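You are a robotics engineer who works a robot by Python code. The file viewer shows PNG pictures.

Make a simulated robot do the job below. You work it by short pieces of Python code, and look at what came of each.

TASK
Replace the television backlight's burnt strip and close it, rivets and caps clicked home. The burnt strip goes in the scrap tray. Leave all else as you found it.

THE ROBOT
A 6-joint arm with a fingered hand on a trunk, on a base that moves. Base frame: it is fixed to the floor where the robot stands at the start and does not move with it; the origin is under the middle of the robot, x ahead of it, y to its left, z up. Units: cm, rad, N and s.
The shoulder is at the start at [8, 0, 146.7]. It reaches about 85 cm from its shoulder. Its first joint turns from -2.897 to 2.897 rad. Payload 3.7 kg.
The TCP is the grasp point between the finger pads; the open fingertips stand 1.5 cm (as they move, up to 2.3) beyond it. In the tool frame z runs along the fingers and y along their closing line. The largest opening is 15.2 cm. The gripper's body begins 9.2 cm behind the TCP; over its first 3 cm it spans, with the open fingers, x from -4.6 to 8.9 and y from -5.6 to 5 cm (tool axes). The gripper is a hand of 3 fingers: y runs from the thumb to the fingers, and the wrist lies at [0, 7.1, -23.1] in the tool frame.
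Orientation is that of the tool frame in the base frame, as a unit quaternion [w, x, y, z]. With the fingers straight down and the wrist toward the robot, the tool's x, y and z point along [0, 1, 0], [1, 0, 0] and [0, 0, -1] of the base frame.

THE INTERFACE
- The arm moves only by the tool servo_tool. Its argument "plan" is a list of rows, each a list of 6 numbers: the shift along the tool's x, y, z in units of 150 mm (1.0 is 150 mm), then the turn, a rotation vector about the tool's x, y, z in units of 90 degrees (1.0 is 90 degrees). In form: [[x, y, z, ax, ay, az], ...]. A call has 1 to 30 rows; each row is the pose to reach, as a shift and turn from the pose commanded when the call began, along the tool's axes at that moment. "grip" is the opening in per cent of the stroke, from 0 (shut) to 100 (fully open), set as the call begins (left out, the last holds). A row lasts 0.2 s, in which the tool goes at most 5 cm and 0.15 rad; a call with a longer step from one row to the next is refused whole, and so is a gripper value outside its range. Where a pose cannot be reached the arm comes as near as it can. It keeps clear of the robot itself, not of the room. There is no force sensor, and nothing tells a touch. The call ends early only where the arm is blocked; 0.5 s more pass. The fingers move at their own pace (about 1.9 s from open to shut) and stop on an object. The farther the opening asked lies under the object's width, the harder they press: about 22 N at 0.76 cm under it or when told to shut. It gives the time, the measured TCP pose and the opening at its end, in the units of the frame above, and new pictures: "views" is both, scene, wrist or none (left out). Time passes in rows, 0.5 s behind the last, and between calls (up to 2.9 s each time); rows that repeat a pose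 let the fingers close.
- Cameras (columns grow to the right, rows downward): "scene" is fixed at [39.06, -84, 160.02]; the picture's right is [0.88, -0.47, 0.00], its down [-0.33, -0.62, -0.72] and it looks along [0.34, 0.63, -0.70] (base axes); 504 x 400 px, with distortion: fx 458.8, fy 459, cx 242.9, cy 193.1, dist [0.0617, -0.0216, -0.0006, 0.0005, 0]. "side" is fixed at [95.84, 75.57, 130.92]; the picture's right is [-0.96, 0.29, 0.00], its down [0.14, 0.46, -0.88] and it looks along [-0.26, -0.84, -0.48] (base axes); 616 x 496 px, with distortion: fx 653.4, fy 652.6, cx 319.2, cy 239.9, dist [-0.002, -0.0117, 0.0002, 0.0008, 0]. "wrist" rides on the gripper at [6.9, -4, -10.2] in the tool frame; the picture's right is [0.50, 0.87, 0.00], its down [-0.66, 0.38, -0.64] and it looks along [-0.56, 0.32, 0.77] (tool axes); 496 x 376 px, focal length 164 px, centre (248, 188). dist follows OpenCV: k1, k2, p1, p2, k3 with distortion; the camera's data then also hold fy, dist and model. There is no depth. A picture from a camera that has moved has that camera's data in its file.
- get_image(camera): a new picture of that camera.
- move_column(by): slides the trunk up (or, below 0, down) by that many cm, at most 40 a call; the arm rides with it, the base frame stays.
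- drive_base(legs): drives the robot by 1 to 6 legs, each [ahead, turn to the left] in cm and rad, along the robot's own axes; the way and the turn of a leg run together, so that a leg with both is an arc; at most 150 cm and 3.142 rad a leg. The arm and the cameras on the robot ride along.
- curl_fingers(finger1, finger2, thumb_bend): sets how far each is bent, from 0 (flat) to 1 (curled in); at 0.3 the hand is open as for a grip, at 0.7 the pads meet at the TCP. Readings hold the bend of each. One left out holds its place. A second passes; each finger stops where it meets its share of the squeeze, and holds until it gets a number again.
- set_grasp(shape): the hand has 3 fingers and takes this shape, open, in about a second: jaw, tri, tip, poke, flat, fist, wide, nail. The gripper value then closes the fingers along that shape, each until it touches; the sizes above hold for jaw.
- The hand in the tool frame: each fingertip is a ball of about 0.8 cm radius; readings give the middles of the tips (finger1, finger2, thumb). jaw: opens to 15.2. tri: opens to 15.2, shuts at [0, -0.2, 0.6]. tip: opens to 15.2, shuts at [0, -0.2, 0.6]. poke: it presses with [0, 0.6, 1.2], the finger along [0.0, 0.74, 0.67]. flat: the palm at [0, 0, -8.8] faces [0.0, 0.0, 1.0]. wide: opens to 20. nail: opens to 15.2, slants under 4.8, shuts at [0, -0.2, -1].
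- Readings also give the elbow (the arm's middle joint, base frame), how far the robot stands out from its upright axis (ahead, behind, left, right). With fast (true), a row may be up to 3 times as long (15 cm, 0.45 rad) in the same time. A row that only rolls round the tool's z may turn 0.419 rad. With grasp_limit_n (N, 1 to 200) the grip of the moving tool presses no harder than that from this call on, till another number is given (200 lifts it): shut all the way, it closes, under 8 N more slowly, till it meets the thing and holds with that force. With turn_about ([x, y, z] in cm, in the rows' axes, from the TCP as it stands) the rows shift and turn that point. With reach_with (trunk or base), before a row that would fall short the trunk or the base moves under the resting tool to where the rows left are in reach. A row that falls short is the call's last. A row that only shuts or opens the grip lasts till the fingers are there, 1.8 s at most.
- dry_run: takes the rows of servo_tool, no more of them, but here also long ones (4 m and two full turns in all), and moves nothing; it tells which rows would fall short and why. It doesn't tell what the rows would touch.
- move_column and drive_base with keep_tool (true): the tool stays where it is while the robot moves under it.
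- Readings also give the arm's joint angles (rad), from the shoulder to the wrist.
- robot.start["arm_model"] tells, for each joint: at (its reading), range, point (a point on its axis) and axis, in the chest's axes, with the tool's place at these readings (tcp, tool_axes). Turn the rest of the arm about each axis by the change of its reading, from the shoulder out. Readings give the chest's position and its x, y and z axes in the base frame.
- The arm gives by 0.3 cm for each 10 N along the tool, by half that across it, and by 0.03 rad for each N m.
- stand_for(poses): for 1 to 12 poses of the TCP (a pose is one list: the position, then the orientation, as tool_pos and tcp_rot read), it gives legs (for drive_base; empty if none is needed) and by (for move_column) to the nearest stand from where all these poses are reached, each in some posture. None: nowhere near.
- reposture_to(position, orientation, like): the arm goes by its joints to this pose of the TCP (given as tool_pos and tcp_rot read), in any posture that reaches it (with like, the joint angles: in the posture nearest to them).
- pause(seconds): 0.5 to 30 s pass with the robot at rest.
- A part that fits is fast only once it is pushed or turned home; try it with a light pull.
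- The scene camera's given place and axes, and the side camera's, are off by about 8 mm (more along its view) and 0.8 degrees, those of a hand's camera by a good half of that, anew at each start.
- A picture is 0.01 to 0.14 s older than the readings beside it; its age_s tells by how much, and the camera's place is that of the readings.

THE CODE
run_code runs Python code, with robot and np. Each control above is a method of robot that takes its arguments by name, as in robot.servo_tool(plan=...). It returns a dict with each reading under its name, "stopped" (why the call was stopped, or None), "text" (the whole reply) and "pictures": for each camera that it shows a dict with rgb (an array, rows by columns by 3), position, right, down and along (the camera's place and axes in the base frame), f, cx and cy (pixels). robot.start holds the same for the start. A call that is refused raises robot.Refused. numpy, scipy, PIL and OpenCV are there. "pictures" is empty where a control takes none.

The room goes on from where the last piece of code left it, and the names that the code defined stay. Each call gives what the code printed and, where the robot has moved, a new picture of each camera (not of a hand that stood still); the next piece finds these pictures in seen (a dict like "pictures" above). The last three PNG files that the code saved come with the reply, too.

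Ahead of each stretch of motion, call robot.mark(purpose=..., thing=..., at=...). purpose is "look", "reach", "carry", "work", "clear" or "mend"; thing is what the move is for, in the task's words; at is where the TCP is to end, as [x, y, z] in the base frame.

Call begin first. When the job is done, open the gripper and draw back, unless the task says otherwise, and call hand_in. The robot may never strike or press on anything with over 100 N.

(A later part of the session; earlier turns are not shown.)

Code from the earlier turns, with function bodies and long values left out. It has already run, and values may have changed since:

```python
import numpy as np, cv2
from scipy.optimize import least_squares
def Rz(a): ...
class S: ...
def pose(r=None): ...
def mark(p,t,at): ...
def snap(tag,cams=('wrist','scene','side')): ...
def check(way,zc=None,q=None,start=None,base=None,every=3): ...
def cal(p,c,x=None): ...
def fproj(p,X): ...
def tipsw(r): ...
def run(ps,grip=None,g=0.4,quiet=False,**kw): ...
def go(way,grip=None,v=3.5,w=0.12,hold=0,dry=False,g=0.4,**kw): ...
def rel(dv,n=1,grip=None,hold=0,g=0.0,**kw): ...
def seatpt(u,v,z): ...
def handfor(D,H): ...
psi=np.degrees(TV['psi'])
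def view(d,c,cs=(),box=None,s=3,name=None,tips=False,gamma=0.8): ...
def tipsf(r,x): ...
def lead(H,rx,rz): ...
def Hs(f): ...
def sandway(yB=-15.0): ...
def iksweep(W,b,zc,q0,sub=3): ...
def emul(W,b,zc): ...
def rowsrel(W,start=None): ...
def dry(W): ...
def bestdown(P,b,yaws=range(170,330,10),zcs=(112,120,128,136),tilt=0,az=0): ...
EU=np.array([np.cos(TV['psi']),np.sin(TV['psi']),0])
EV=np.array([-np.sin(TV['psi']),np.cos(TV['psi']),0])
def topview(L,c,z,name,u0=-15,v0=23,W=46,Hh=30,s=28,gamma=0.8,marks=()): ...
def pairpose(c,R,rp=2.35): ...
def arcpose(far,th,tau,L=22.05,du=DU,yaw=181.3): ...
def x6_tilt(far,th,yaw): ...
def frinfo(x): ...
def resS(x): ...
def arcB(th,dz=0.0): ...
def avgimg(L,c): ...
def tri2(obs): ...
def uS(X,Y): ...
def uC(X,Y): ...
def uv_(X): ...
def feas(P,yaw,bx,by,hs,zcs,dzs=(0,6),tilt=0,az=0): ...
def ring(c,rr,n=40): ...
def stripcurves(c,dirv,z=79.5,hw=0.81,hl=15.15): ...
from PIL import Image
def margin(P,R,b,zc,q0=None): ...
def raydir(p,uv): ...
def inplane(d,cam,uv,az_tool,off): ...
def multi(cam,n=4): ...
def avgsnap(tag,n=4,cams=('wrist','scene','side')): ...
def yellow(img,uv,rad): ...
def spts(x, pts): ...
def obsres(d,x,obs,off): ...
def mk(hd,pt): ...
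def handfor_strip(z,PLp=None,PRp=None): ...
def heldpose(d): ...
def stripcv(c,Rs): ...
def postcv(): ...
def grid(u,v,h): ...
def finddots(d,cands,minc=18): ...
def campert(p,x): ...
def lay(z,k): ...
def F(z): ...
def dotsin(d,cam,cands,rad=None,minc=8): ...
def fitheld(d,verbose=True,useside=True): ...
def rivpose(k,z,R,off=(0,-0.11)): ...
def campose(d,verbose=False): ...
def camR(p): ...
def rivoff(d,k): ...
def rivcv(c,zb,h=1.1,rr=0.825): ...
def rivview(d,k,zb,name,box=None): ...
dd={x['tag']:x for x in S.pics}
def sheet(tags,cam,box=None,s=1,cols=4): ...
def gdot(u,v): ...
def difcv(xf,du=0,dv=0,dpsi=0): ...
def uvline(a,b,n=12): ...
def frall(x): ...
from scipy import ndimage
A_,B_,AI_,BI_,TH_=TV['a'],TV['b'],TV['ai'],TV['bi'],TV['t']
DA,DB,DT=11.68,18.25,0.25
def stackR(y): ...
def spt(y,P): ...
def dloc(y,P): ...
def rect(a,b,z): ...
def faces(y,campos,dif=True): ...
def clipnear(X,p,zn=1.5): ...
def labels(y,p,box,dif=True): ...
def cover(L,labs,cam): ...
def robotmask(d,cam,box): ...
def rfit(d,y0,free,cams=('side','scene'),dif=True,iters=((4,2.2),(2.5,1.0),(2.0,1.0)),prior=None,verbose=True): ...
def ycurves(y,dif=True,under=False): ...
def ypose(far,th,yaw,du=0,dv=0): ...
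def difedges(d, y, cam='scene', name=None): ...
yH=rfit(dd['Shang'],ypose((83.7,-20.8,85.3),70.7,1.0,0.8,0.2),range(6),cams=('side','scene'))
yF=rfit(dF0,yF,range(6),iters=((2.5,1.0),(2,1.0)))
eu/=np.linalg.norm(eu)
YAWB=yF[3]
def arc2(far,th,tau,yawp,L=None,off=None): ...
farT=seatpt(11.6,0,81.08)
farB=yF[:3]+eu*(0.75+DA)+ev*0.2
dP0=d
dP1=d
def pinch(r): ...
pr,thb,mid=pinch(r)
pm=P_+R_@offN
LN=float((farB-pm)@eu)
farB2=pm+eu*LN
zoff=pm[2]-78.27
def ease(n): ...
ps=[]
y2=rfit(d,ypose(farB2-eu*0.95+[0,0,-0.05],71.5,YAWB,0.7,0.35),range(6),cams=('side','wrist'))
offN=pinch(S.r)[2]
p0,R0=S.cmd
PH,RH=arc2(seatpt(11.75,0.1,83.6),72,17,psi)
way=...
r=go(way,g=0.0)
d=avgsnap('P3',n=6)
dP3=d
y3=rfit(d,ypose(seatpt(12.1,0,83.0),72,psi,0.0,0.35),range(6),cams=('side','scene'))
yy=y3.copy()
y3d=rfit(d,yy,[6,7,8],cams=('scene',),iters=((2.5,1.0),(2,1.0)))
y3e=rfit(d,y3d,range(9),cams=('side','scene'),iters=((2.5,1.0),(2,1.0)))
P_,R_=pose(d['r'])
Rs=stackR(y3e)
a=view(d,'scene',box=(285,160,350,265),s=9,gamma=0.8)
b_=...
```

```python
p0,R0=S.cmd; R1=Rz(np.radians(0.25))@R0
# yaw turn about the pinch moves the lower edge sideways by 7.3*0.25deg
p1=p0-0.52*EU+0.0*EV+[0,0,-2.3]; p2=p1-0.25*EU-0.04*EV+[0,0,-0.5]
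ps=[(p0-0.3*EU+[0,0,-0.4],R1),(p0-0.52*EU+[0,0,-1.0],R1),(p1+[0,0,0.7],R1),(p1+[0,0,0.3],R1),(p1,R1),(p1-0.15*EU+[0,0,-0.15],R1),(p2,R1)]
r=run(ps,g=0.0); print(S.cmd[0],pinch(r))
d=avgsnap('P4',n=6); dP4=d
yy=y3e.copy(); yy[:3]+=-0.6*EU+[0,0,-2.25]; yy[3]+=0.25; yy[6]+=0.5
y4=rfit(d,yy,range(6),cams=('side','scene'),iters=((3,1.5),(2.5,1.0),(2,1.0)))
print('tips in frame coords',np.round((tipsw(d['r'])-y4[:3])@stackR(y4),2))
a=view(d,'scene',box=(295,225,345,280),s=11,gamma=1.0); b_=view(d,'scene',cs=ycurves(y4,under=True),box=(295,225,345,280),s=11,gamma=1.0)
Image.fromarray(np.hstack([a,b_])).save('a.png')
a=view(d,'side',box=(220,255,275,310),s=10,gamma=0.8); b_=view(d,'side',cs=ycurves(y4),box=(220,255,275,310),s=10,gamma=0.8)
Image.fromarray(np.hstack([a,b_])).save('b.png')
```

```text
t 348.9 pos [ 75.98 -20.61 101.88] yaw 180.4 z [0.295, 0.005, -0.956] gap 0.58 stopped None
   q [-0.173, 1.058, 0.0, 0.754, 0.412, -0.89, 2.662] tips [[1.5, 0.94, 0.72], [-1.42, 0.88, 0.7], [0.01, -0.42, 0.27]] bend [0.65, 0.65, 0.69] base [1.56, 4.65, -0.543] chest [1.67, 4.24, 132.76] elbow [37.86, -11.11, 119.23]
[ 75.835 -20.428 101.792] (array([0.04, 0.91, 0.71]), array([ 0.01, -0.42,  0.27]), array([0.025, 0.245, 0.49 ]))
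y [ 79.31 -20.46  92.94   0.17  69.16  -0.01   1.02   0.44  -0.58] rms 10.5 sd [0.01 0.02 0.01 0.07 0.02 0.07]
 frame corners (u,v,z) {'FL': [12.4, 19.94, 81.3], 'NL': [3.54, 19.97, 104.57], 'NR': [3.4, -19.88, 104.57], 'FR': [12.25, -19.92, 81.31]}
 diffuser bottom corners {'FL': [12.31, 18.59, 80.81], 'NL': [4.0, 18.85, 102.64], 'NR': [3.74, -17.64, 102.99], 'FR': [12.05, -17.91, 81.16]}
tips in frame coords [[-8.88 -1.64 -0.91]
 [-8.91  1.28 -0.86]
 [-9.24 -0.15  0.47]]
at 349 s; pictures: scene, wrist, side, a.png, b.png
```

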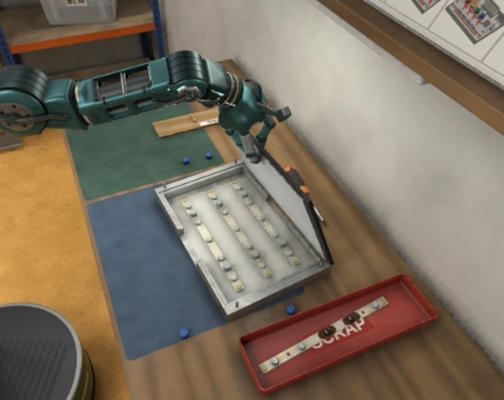

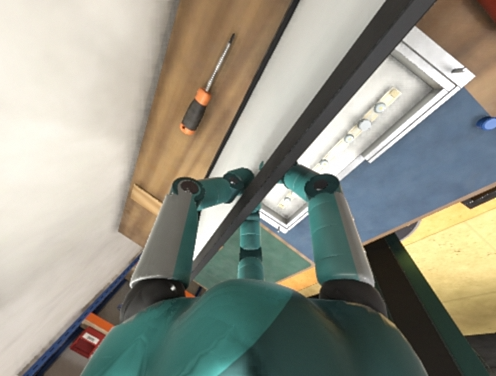

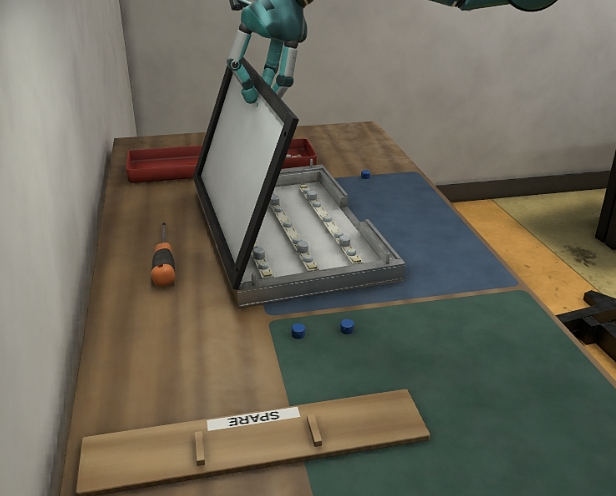

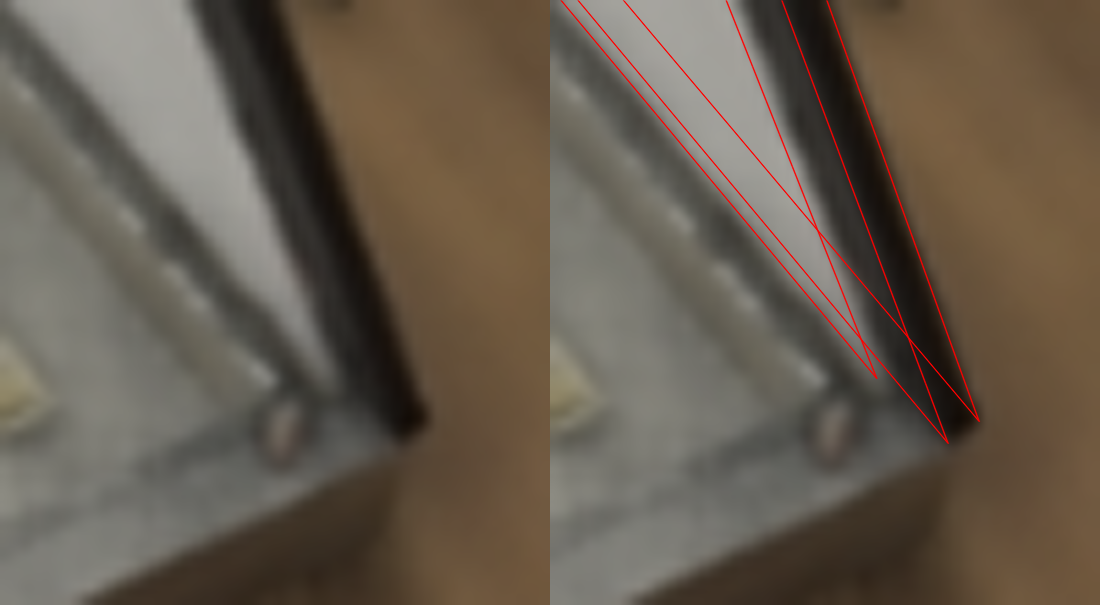

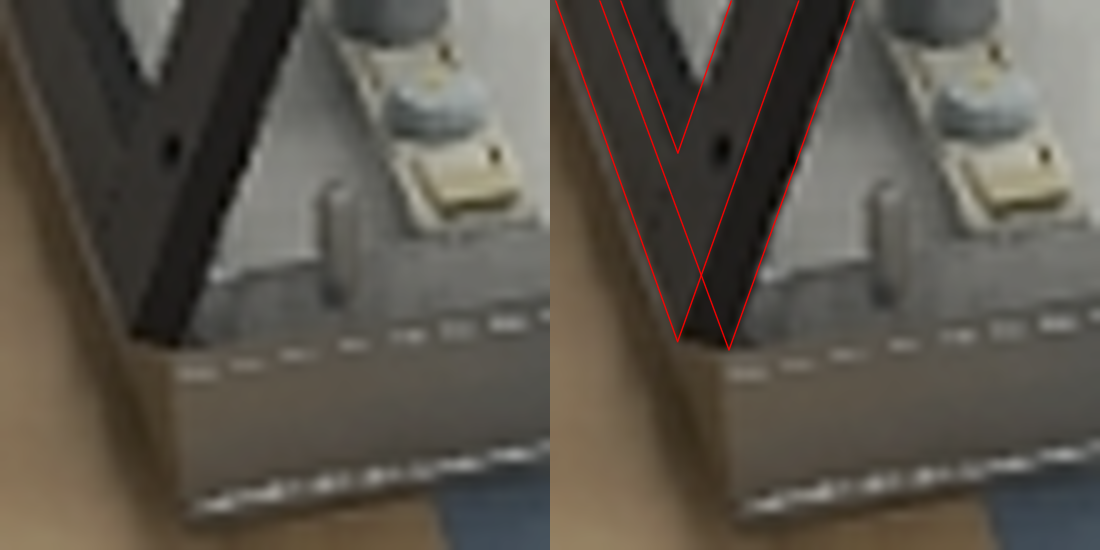

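```python
yy=y4.copy(); yy[6]=0.69; yy[8]=0
y4d=rfit(d,yy,[6,7,8],cams=('scene',),iters=((2.5,1.0),(2,1.0)))
e4=difedges(d,y4)
# bottom edge of the diffuser against the ledge: where does it lie if it is at the wall-top height?
p=cal(d['scene'],'scene'); g=d['scene']['rgb'].astype(float).mean(2)
for v in (-17,-15,-13,-11,-9,-7,7,9,11,13,15):
    us=np.linspace(10.2,13.2,61); uv=fproj(p,np.array([seatpt(u_,v,81.25) for u_ in us])); pr_=ndimage.map_coordinates(g,[uv[:,1],uv[:,0]],order=3)
    print(v,np.round(pr_[::3]).astype(int).tolist())
print(np.round(us[::3],2).tolist())
# the same profile with the TV empty
d0=dP0; g0_=d0['scene']['rgb'].astype(float).mean(2)
for v in (-15,-11,11):
    uv=fproj(p,np.array([seatpt(u_,v,81.25) for u_ in us])); print('empty',v,np.round(ndimage.map_coordinates(g0_,[uv[:,1],uv[:,0]],order=3)[::3]).astype(int).tolist())
```

```text
y [ 79.31 -20.46  92.94   0.17  69.16  -0.01   0.94   0.74   0.18] rms 10.9 sd [0.08 0.05 0.25]
 frame corners (u,v,z) {'FL': [12.4, 19.94, 81.3], 'NL': [3.54, 19.97, 104.57], 'NR': [3.4, -19.88, 104.57], 'FR': [12.25, -19.92, 81.31]}
 diffuser bottom corners {'FL': [12.2, 19.04, 81.11], 'NL': [3.89, 19.0, 102.94], 'NR': [3.8, -17.5, 102.83], 'FR': [12.11, -17.46, 81.0]}
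right offset outward [-0.61 -0.65 -0.68 -0.68 -0.55 -0.56 -0.57 -0.53 -0.54 -0.52 -0.47 -0.55 -0.68 -0.49 -0.56 -0.46 -0.56 -0.53 -0.46] hi/lo [158.  38.]
near offset outward [-1.09 -1.07 -0.61 -0.93 -0.59 -0.52 -1.21 -0.87 -0.78 -1.06] hi/lo [157.  40.]
-17 [99, 101, 103, 107, 116, 119, 100, 76, 65, 62, 68, 84, 104, 117, 117, 97, 67, 47, 42, 42, 39]
-15 [94, 97, 102, 111, 120, 115, 95, 79, 75, 74, 82, 100, 121, 135, 140, 143, 146, 148, 144, 123, 88]
-13 [100, 104, 108, 115, 128, 126, 103, 84, 76, 72, 74, 87, 111, 133, 143, 147, 149, 151, 153, 155, 157]
-11 [98, 102, 107, 113, 120, 116, 99, 86, 81, 78, 81, 95, 117, 137, 148, 153, 155, 157, 158, 159, 159]
-9 [104, 107, 112, 119, 131, 126, 102, 84, 80, 78, 77, 91, 116, 138, 149, 153, 155, 158, 159, 160, 160]
-7 [100, 105, 108, 109, 105, 98, 92, 88, 82, 79, 86, 105, 128, 143, 150, 153, 156, 158, 160, 161, 162]
7 [105, 109, 115, 126, 131, 118, 100, 92, 91, 88, 87, 97, 118, 140, 153, 158, 162, 164, 164, 166, 166]
9 [107, 112, 116, 118, 116, 108, 99, 93, 88, 83, 81, 93, 116, 139, 152, 156, 157, 160, 162, 164, 166]
11 [109, 113, 116, 118, 117, 109, 99, 89, 82, 76, 78, 92, 118, 143, 156, 161, 163, 165, 167, 168, 168]
13 [104, 110, 115, 119, 120, 114, 103, 90, 82, 78, 80, 93, 116, 138, 151, 155, 157, 160, 163, 166, 168]
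15 [76, 81, 86, 91, 95, 98, 97, 94, 89, 85, 85, 95, 115, 135, 147, 153, 155, 157, 160, 162, 163]
[10.2, 10.35, 10.5, 10.65, 10.8, 10.95, 11.1, 11.25, 11.4, 11.55, 11.7, 11.85, 12.0, 12.15, 12.3, 12.45, 12.6, 12.75, 12.9, 13.05, 13.2]
empty -15 [120, 125, 131, 143, 164, 179, 179, 174, 167, 154, 137, 134, 152, 171, 172, 149, 115, 92, 87, 90, 90]
empty -11 [127, 133, 138, 144, 156, 170, 175, 172, 167, 154, 138, 133, 149, 167, 168, 148, 119, 99, 95, 97, 99]
empty 11 [137, 142, 148, 155, 164, 171, 175, 174, 169, 156, 139, 132, 145, 164, 168, 155, 137, 123, 117, 117, 118]
at 349 s; pictures: none, as the robot has not moved
```

```python
from scipy.special import erf
def prof(d,y,A,B,half=9,cam='scene'):
    p=cal(d[cam],cam); g=d[cam]['rgb'].astype(float).mean(2)
    a,b=fproj(p,spt(y,[A,B])); t=(b-a)/np.linalg.norm(b-a); n=np.array([t[1],-t[0]])
    if n[0]<0: n=-n
    yy_,xx_=np.mgrid[0:g.shape[0],0:g.shape[1]]; s=(xx_-a[0])*t[0]+(yy_-a[1])*t[1]; w=(xx_-a[0])*n[0]+(yy_-a[1])*n[1]
    m=(s>0)&(s<np.linalg.norm(b-a))&(np.abs(w)<half)
    return w[m],g[m],lambda P:((fproj(p,spt(y,[P]))[0]-a)@n)
import matplotlib; matplotlib.use('Agg'); import matplotlib.pyplot as plt
fig,axs=plt.subplots(2,2,figsize=(12,8))
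for ax_,(dq,yq,nm,ur) in zip(axs.ravel(),((dP3,y3e,'P3',(-8,-1)),(dP3,y3e,'P3',(1,8)),(dP4,y4,'P4',(-8,-1)),(dP4,y4,'P4',(1,7)))):
    w,g,off=prof(dq,yq,(ur[0],-DB,0),(ur[1],-DB,0),half=11); um=np.mean(ur)
    e_bot=off((um,-DB,-DT)); e_fo=off((um,-B_,0)); e_ft=off((um,-B_,TH_)); pxcm=e_fo/(B_-DB)
    def model(z,w):
        st=lambda x0:0.5*(1+erf((w-x0)/(np.sqrt(2)*z[0])))
        e1=z[1]+z[2]*-pxcm   # top edge of the diffuser, z[2]=dv
        return z[3]+(z[4]-z[3])*st(e1+e_bot)+(z[5]-z[4])*st(e1)+(z[6]-z[5])*st(z[1]+e_fo)+(z[7]-z[6])*st(z[1]+e_ft)
    f=least_squares(lambda z:model(z,w)-g,[0.9,0,0.3,158,100,45,20,100],loss='soft_l1',f_scale=3)
    cov=np.linalg.inv(f.jac.T@f.jac)*9
    print(nm,ur,'px',np.round([e_bot,e_fo,e_ft],2),'fit',np.round(f.x,2),'sd',np.round(np.sqrt(np.diag(cov)),2))
    ws=np.linspace(-11,11,200); ax_.plot(w,g,'.',ms=2); ax_.plot(ws,model(f.x,ws),'r'); ax_.set_title(nm)
plt.savefig('a.png',dpi=80); plt.close()
```

```text
Traceback (most recent call last):
  File "code204", line 10, in <module>
    import matplotlib; matplotlib.use('Agg'); import matplotlib.pyplot as plt
    ^^^^^^^^^^^^^^^^^
ModuleNotFoundError: No module named 'matplotlib'
at 349 s; pictures: none, as the robot has not moved
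```

```python
ims=[]
for dq,yq,nm,ur in ((dP3,y3e,'P3',(-8,-1)),(dP3,y3e,'P3',(1,8)),(dP4,y4,'P4',(-8,-1)),(dP4,y4,'P4',(1,7))):
    w,g,off=prof(dq,yq,(ur[0],-DB,0),(ur[1],-DB,0),half=13); um=np.mean(ur)
    e_bot=off((um,-DB,-DT)); e_fo=off((um,-B_,0)); e_ft=off((um,-B_,TH_)); pxcm=e_fo/(B_-DB)
    def model(z,w):
        st=lambda x0:0.5*(1+erf((w-x0)/(np.sqrt(2)*z[0])))
        e1=z[1]+z[2]*-pxcm
        return z[3]+(z[4]-z[3])*st(e1+e_bot)+(z[5]-z[4])*st(e1)+(z[6]-z[5])*st(z[1]+e_fo)+(z[7]-z[6])*st(z[1]+e_ft)
    f=least_squares(lambda z:model(z,w)-g,[0.9,0,0.3,158,100,45,20,100],loss='soft_l1',f_scale=3)
    cov=np.linalg.inv(f.jac.T@f.jac)*9
    print(nm,ur,'px',np.round([e_bot,e_fo,e_ft],2),'fit',np.round(f.x,2),'sd',np.round(np.sqrt(np.diag(cov)),2))
    im=np.full((400,540,3),255,np.uint8)
    for a,b in zip(w,g): cv2.circle(im,(int(270+a*20),int(400-b*2.2)),1,(0,0,255),-1)
    ws=np.linspace(-13,13,200); cv2.polylines(im,[np.c_[270+ws*20,400-model(f.x,ws)*2.2].astype(np.int32)],False,(255,0,0),1); ims.append(im)
Image.fromarray(np.vstack([np.hstack(ims[:2]),np.hstack(ims[2:])])).save('a.png')
```

```text
P3 (-8, -1) px [-1.29  3.28  7.15] fit [  0.6    0.35   0.56 158.4  144.82  46.86  20.86  83.9 ] sd [0.03 0.02 0.02 0.25 3.01 0.44 0.46 0.4 ]
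P3 (1, 8) px [-1.2   3.03  6.61] fit [  0.56   0.37  -0.15 150.03  58.72  47.27  21.95  91.14] sd [0.03 0.03 0.03 0.51 3.68 0.62 0.57 0.38]
P4 (-8, -1) px [-1.29  2.72  6.58] fit [  0.73   0.33  -0.03 160.3   38.5   51.52  20.1   89.02] sd [0.03 0.03 0.03 0.25 3.98 0.97 0.58 0.62]
P4 (1, 7) px [-1.2   2.52  6.11] fit [  0.62   0.28  -0.19 137.67  38.69  50.72  19.75  91.52] sd [0.03 0.02 0.03 0.93 3.53 1.07 0.66 0.44]
at 349 s; pictures: a.png
```

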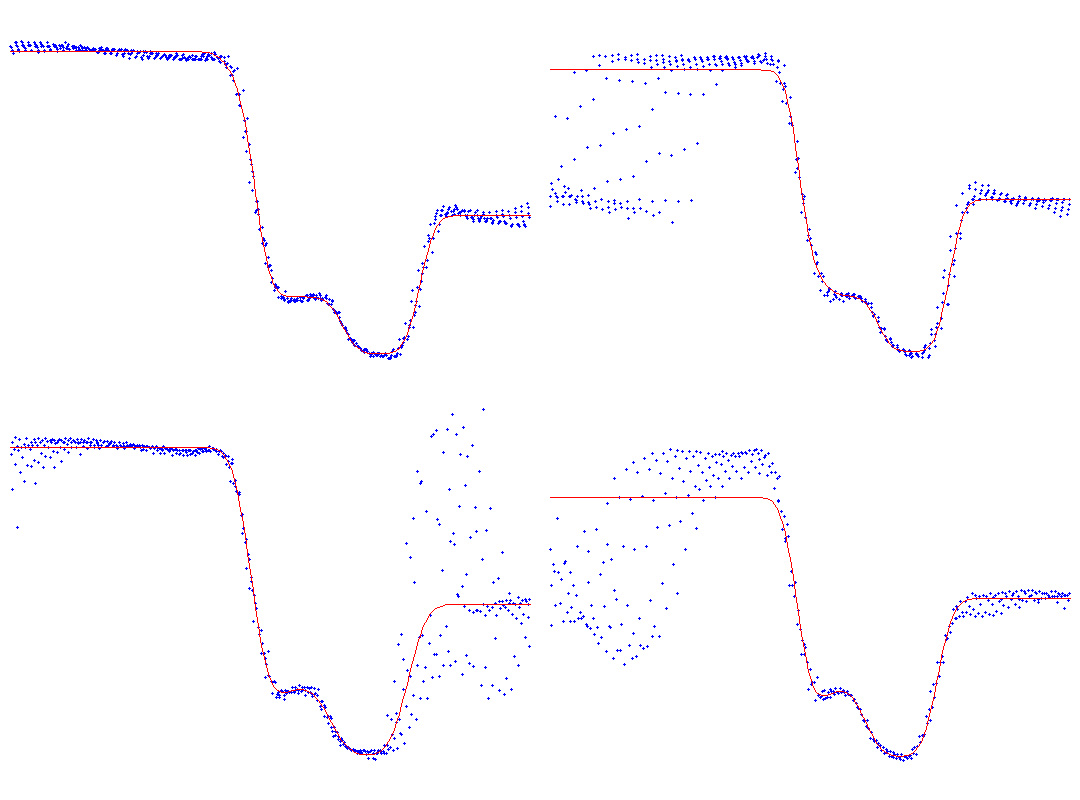

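```python
import inspect
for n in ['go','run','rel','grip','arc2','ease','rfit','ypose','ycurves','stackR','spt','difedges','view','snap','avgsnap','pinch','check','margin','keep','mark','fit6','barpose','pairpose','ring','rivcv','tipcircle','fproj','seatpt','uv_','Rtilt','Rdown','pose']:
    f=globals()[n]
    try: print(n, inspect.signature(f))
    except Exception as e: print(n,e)
print(S.cmd)
print(y4, offN, LN, farT)
print({k:v for k,v in S.r.items() if k not in ('pictures','text')})
d=snap()
print(type(d), d.keys() if isinstance(d,dict) else None)
```

```text
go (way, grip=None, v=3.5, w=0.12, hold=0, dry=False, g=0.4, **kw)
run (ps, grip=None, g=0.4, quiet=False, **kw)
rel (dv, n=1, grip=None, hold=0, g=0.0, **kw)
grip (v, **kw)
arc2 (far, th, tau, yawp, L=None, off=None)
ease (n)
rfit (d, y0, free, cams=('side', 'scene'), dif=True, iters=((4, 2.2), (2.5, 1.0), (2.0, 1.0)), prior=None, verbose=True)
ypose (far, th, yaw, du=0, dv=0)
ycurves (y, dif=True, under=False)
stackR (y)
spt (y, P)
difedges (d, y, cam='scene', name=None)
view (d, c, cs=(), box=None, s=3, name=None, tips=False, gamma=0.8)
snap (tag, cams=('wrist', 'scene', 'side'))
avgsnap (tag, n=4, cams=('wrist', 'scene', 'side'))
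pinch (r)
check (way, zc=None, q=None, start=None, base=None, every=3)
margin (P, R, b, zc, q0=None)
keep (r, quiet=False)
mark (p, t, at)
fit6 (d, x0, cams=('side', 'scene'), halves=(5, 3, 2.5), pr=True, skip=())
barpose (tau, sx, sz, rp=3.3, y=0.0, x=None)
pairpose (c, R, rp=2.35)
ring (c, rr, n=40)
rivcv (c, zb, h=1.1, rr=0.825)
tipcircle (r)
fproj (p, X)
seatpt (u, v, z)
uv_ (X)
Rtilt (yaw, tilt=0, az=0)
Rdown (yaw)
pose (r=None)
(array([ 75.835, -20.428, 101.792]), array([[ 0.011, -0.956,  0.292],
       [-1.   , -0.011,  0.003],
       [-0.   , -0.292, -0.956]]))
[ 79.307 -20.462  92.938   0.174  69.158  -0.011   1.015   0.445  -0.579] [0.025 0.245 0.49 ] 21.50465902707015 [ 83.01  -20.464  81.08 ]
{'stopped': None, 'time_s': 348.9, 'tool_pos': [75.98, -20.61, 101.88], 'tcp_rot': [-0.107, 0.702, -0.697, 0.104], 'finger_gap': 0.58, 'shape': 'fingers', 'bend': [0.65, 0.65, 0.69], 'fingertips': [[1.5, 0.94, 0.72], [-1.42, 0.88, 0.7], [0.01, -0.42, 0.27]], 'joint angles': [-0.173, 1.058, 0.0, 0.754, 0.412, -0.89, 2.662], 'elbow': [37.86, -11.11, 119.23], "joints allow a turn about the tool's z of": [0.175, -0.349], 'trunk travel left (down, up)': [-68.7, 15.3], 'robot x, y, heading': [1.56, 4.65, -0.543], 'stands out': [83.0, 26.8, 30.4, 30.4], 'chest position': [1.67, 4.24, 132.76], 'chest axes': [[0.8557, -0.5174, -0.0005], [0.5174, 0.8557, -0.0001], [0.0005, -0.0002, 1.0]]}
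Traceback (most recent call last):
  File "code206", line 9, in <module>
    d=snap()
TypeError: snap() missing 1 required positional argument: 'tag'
at 349 s; pictures: none, as the robot has not moved
```

```python
d=avgsnap('Z0',4)
print(d.keys())
from PIL import Image
for c in ('scene','side','wrist'):
    im=Image.fromarray(np.clip(d[c]['rgb'],0,255).astype(np.uint8))
    im=im.resize((im.width*2,im.height*2),Image.BICUBIC); im.save(f'/tmp/z0_{c}.png')
import dis
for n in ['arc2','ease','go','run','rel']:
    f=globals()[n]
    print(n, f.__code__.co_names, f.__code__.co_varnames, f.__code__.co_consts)
```

```text
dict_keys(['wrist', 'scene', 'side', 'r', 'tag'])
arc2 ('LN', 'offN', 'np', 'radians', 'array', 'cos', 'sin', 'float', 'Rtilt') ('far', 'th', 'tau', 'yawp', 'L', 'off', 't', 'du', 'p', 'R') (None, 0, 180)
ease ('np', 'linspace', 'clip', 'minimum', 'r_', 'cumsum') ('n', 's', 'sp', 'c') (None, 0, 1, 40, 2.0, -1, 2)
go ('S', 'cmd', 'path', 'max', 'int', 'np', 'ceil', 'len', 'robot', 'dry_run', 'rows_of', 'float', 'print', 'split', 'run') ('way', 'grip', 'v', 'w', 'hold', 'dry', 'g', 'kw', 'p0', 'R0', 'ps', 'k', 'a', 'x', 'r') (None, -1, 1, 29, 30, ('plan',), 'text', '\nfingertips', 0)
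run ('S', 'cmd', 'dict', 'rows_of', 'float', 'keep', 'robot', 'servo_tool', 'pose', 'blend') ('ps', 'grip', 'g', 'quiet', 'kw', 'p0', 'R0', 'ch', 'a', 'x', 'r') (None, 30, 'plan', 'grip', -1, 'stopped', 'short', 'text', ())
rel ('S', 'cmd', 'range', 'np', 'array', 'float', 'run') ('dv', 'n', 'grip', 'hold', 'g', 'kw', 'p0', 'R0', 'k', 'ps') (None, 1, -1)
at 349 s; pictures: z0_scene.png, z0_side.png, z0_wrist.png
```

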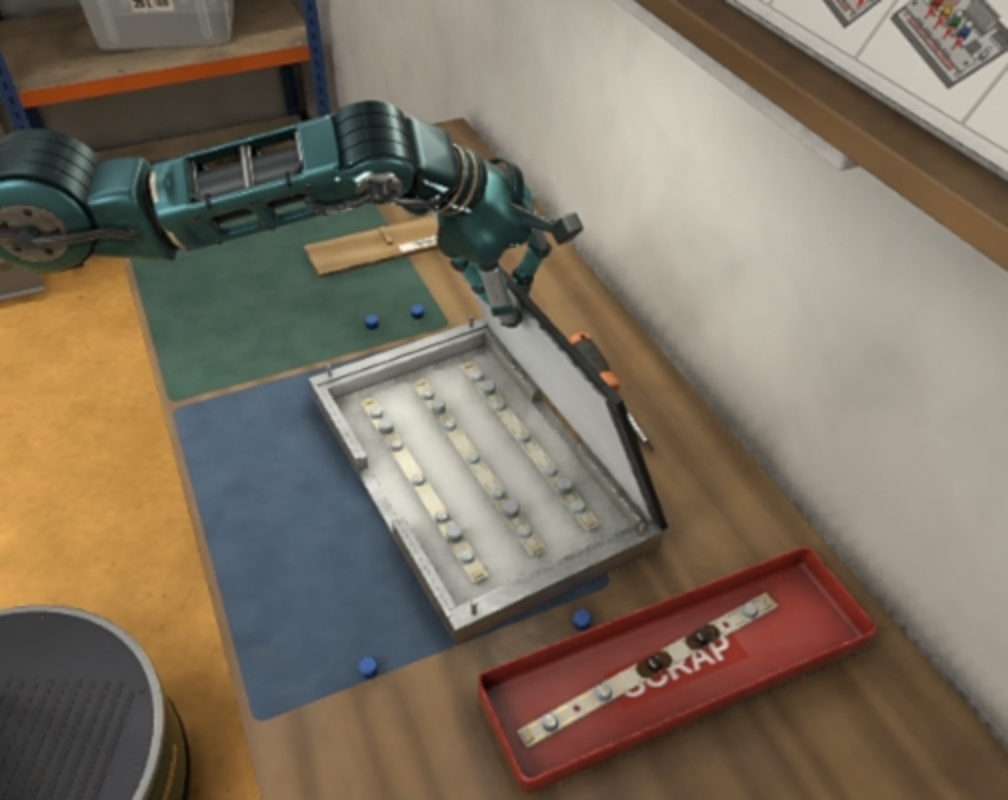

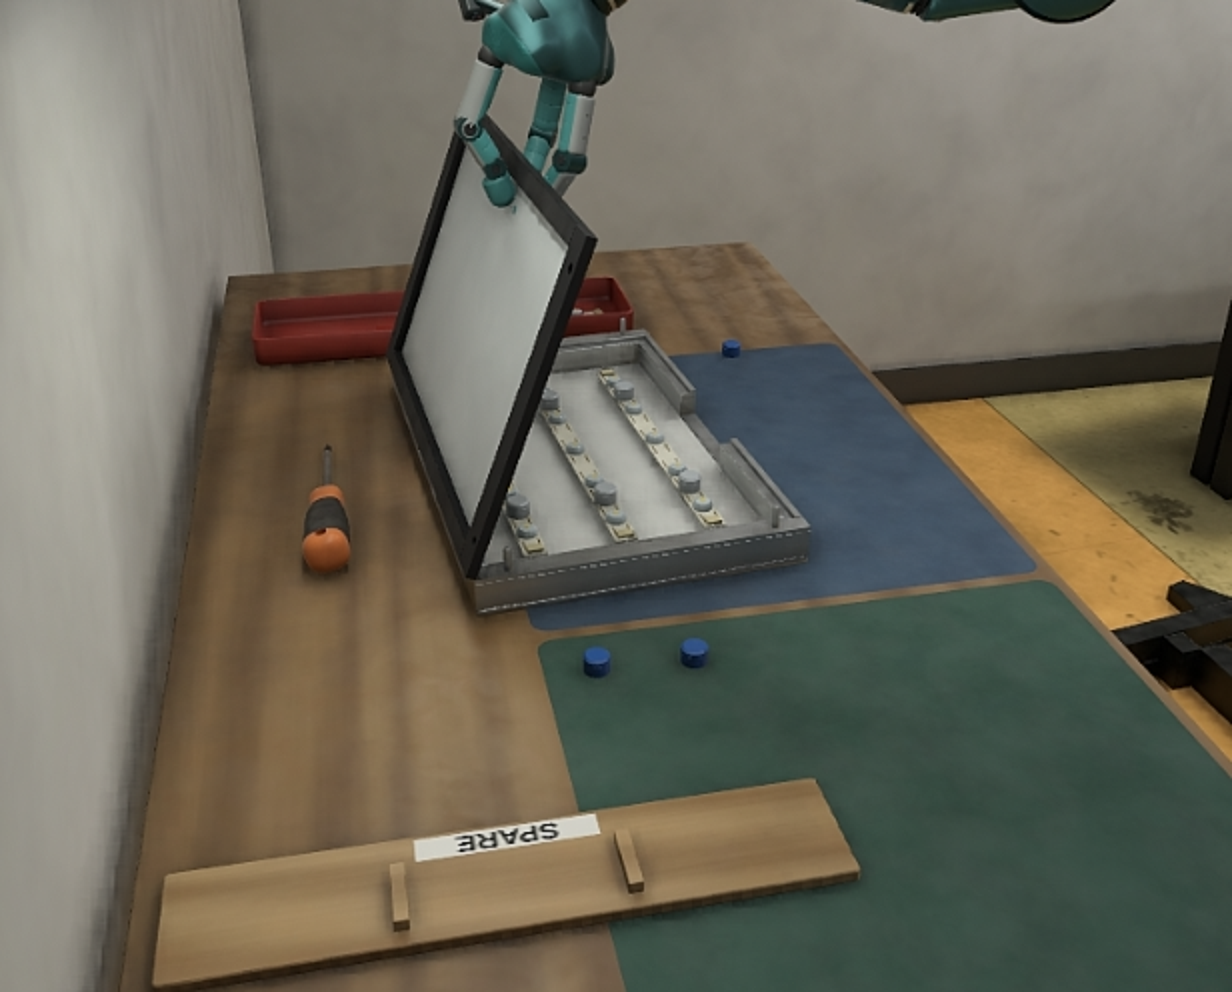

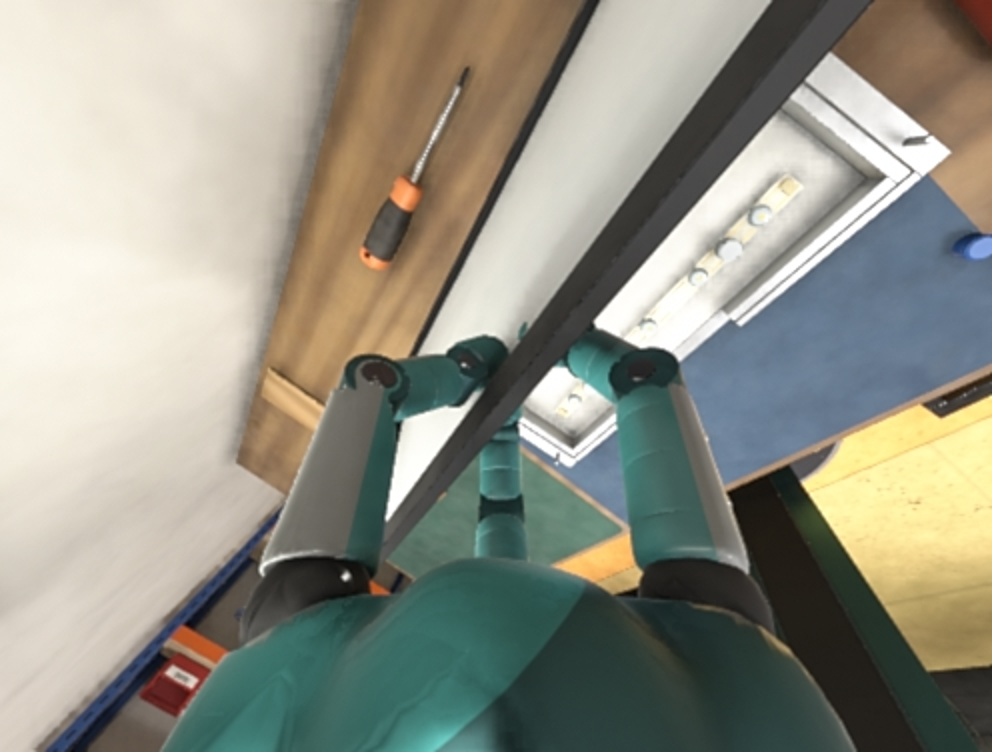

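```python
p0,R0=S.cmd
R1=Rz(0.2)@R0 if abs(Rz(90)[0,1]+1)<1e-6 else Rz(np.radians(0.2))@R0
print(Rz(90))
p1=p0+np.array([0,0,0.65]); p2=p1+np.array([-0.27,-0.05,0])
mark('carry','diffuser and frame',p2)
run([(p0+np.array([0,0,0.35]),R0),(p1,R0),((p1+p2)/2,R1),(p2,R1)],g=0.0)
d=avgsnap('Z1',4)
y5=rfit(d,y4,[0,1,2,3,4,6,7])
print(y5)
```

```text
[[-0.448 -0.894  0.   ]
 [ 0.894 -0.448  0.   ]
 [ 0.     0.     1.   ]]
t 349.9 pos [ 75.64 -20.67 102.23] yaw 180.9 z [0.288, 0.005, -0.958] gap 0.58 stopped None
   q [-0.168, 1.054, 0.0, 0.782, 0.414, -0.923, 2.662] tips [[1.5, 0.94, 0.72], [-1.42, 0.88, 0.7], [0.01, -0.42, 0.27]] bend [0.65, 0.65, 0.69] base [1.56, 4.65, -0.543] chest [1.7, 4.23, 132.76] elbow [37.7, -11.0, 118.74]
y [ 78.88 -20.6   93.06   0.69  70.34  -0.01   0.53   0.5   -0.58] rms 11.5 sd [0.01 0.02 0.01 0.01 0.02 0.08 0.04]
 frame corners (u,v,z) {'FL': [11.55, 19.85, 81.33], 'NL': [3.18, 19.8, 104.78], 'NR': [3.39, -20.05, 104.78], 'FR': [11.77, -20.01, 81.34]}
 diffuser bottom corners {'FL': [11.31, 18.55, 81.3], 'NL': [3.45, 18.75, 103.3], 'NR': [3.52, -17.75, 103.65], 'FR': [11.38, -17.95, 81.65]}
[ 78.884 -20.596  93.059   0.688  70.339  -0.011   0.531   0.503  -0.579]
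at 350 s; pictures: scene, wrist, side
```

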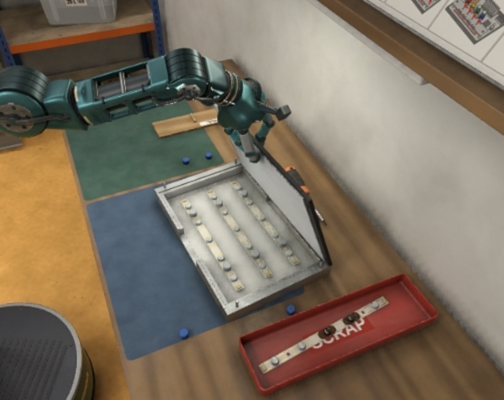

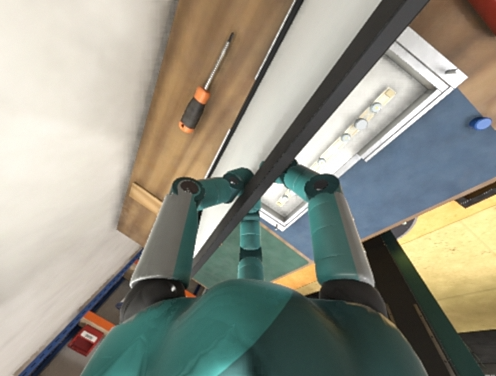

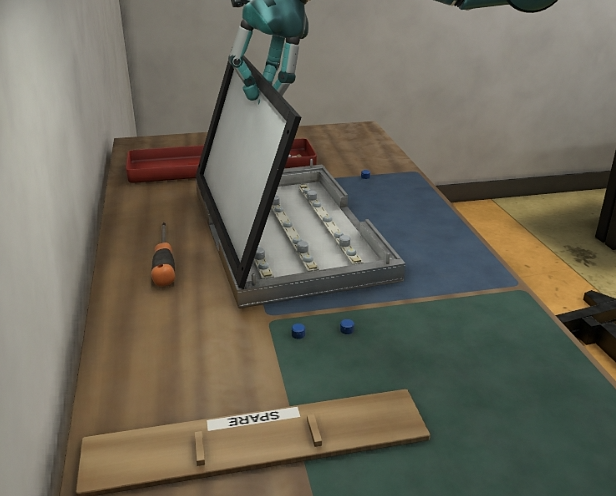

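```python
def crop(d,c,box,s,name,gamma=0.8):
    im=np.clip(d[c]['rgb'].astype(float),0,255)/255
    im=(im**gamma*255).astype(np.uint8)
    im=Image.fromarray(im).crop(box); im=im.resize((im.width*s,im.height*s),Image.BICUBIC); im.save(name); return im
crop(d,'scene',(290,220,350,285),14,'/tmp/a.png')
crop(d,'side',(215,245,285,315),12,'/tmp/b.png',0.6)
crop(d,'scene',(215,140,290,215),12,'/tmp/c.png')
```

```text
at 350 s; pictures: a.png, b.png, c.png
```

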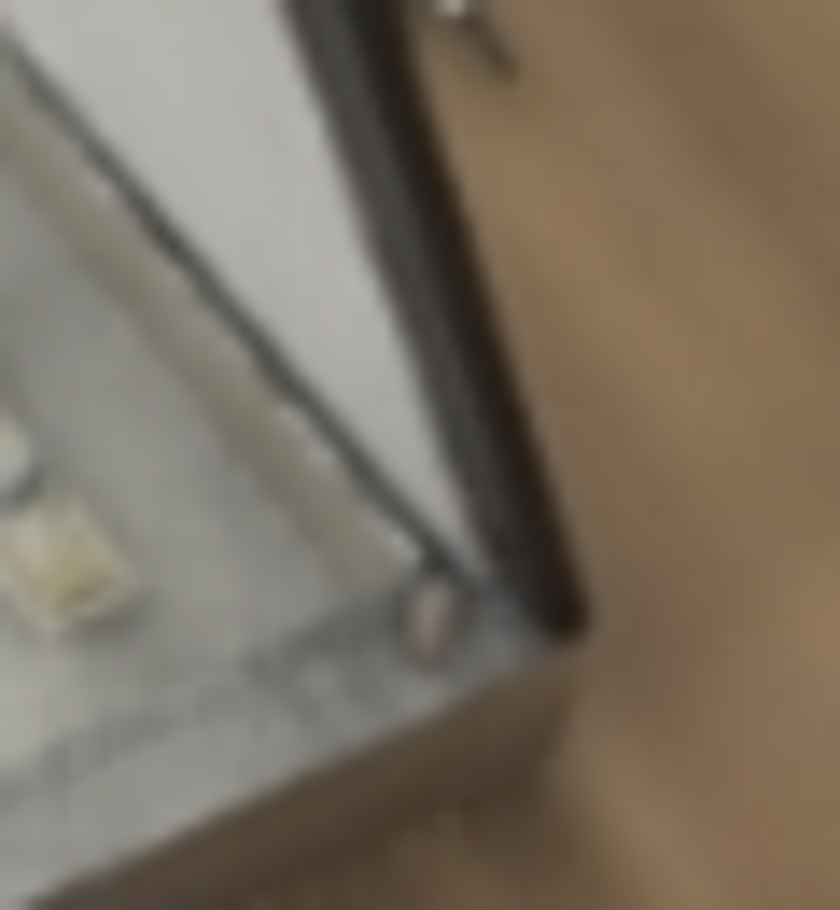

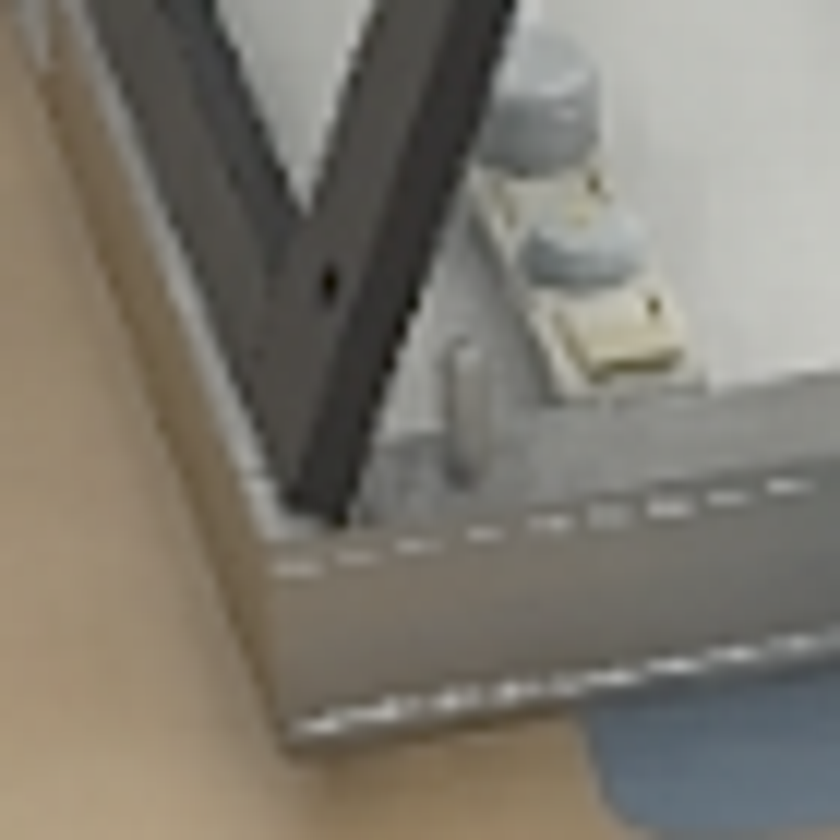

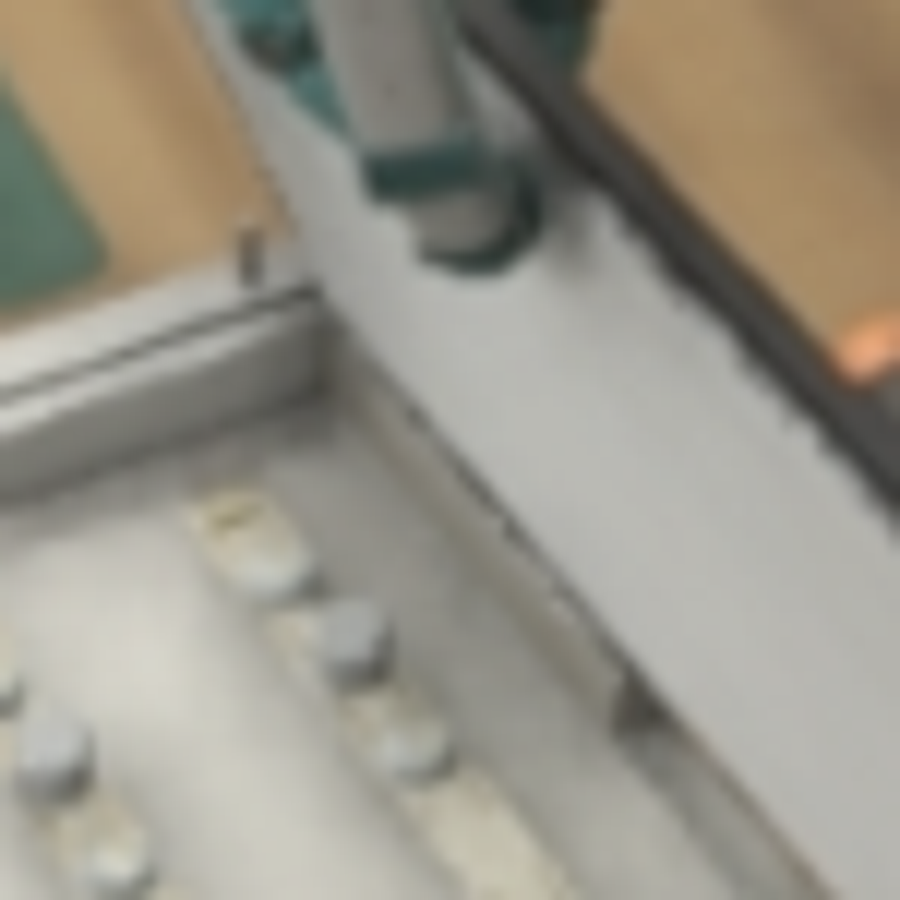

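```python
p0,R0=S.cmd
p1=p0+np.array([0.24,0.0,-0.62])
mark('carry','diffuser and frame',p1)
rel([0.24,0.0,-0.62],n=3)
d=avgsnap('Z2',4)
y0=y5.copy(); y0[6]=0.9
y6=rfit(d,y0,[0,1,2,3,4,6,7,8])
crop(d,'scene',(290,220,350,285),14,'/tmp/a.png')
crop(d,'side',(215,245,285,315),12,'/tmp/b.png',0.6)
crop(d,'scene',(215,140,290,215),12,'/tmp/c.png')
```

```text
t 351.4 pos [ 75.88 -20.59 101.61] yaw 180.9 z [0.288, 0.008, -0.958] gap 0.58 stopped None
   q [-0.171, 1.066, 0.0, 0.73, 0.424, -0.887, 2.644] tips [[1.5, 0.94, 0.72], [-1.42, 0.88, 0.7], [0.01, -0.42, 0.27]] bend [0.65, 0.65, 0.69] base [1.56, 4.65, -0.543] chest [1.66, 4.25, 132.76] elbow [37.86, -11.26, 119.0]
y [ 79.05 -20.64  92.97   0.62  69.88  -0.01   1.04   0.61   0.01] rms 10.5 sd [0.   0.02 0.01 0.01 0.02 0.08 0.05 0.25]
 frame corners (u,v,z) {'FL': [11.83, 19.8, 81.28], 'NL': [3.27, 19.76, 104.66], 'NR': [3.44, -20.1, 104.66], 'FR': [12.0, -20.06, 81.29]}
 diffuser bottom corners {'FL': [11.7, 18.73, 80.94], 'NL': [3.66, 18.69, 102.88], 'NR': [3.82, -17.81, 102.87], 'FR': [11.85, -17.77, 80.94]}
at 351 s; pictures: scene, wrist, side, a.png, b.png, c.png
```

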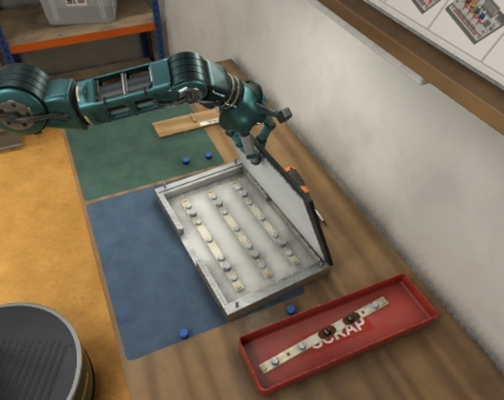

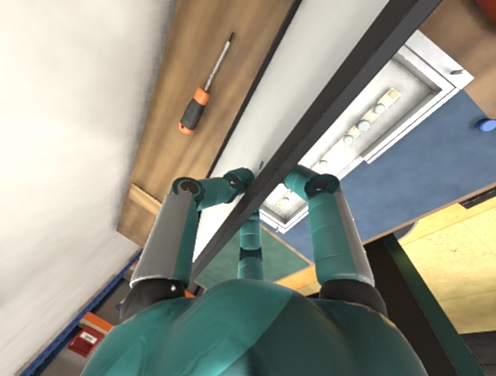

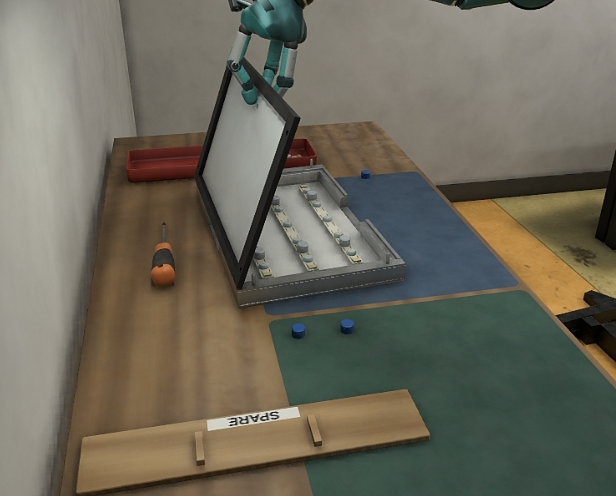

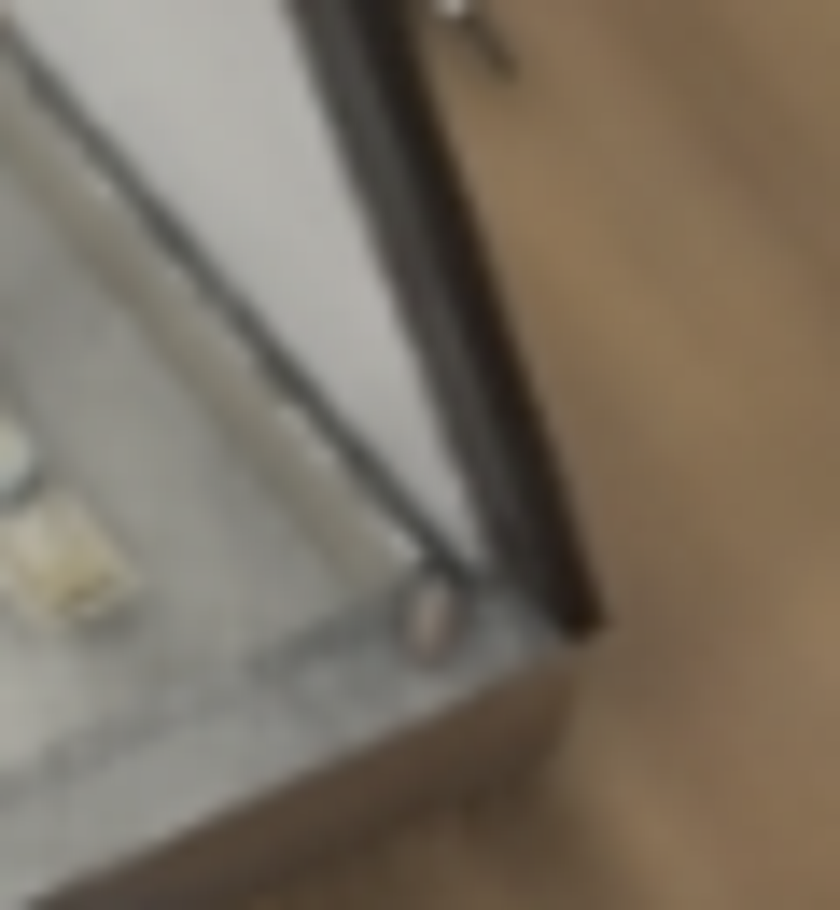

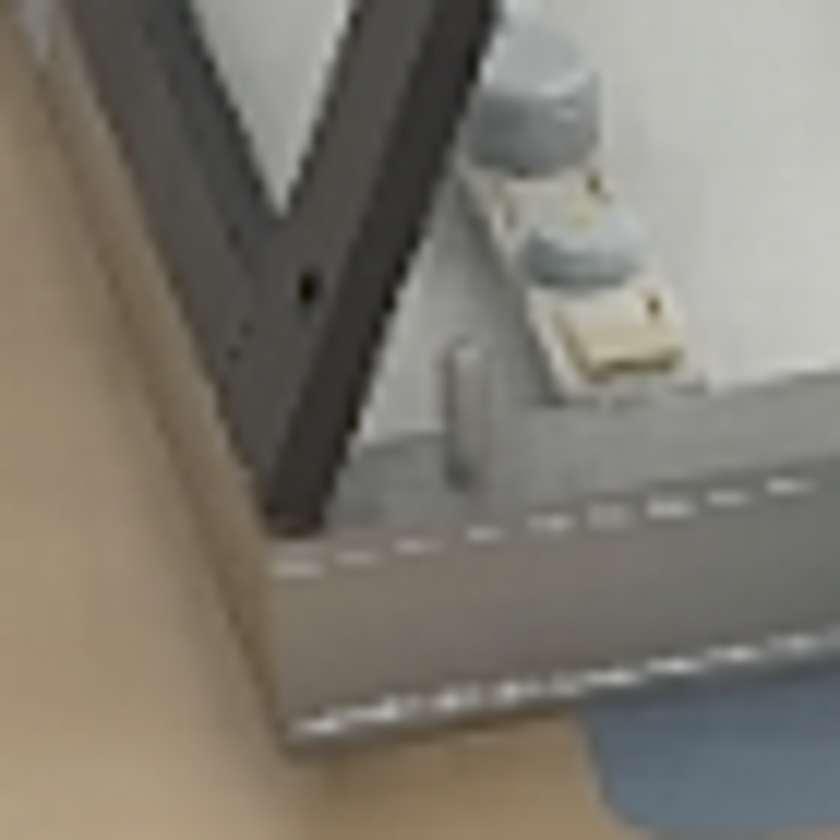

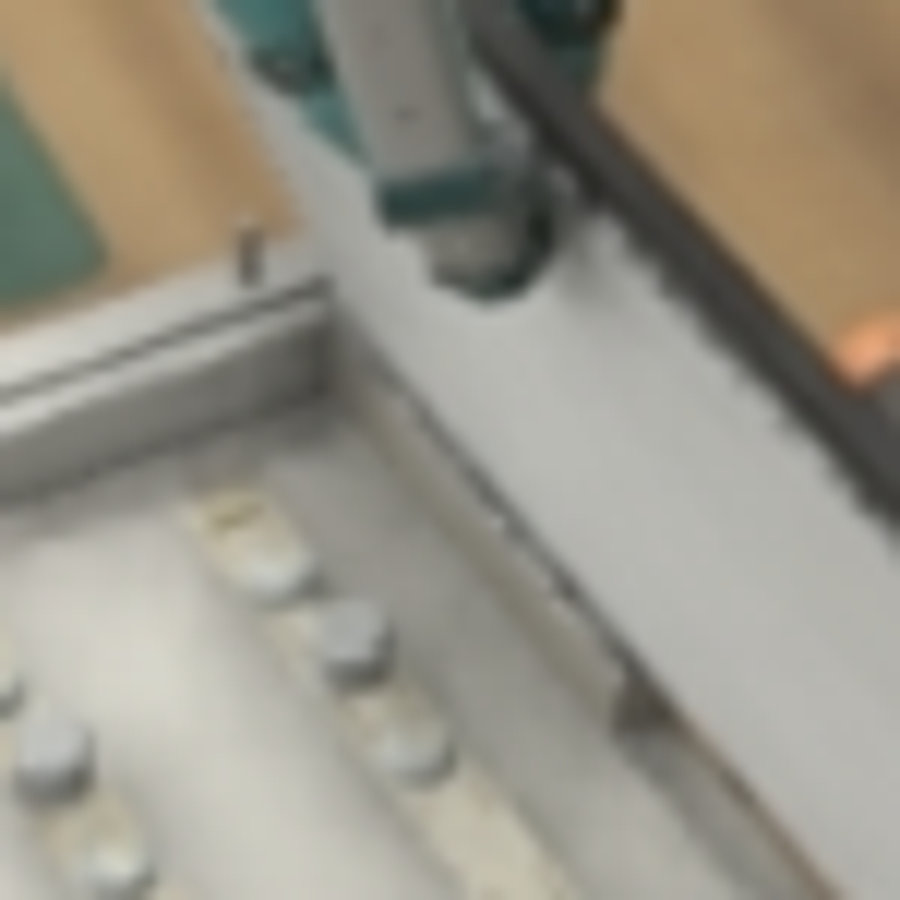

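```python
print([ (e['tag'] if isinstance(e,dict) else type(e)) for e in S.log[-6:]] if hasattr(S,'log') else None)
print(type(S.pics), list(S.pics.keys())[-8:] if isinstance(S.pics,dict) else len(S.pics))
crop(d,'side',(220,45,305,145),10,'/tmp/a.png',0.7)
crop(d,'wrist',(180,0,430,290),4,'/tmp/b.png',0.7)
crop(d,'scene',(230,130,335,275),7,'/tmp/c.png',0.8)
```

```text
Traceback (most recent call last):
  File "code211", line 1, in <module>
    print([ (e['tag'] if isinstance(e,dict) else type(e)) for e in S.log[-6:]] if hasattr(S,'log') else None)
             ~^^^^^^^
KeyError: 'tag'
at 351 s; pictures: none, as the robot has not moved
```

```python
print(type(S.pics), list(S.pics.keys())[-8:] if isinstance(S.pics,dict) else len(S.pics))
crop(d,'side',(220,45,305,145),10,'/tmp/a.png',0.7)
crop(d,'wrist',(180,0,430,290),4,'/tmp/b.png',0.7)
crop(d,'scene',(230,130,335,275),7,'/tmp/c.png',0.8)
```

```text
<class 'list'> 144
at 351 s; pictures: a.png, b.png, c.png
```

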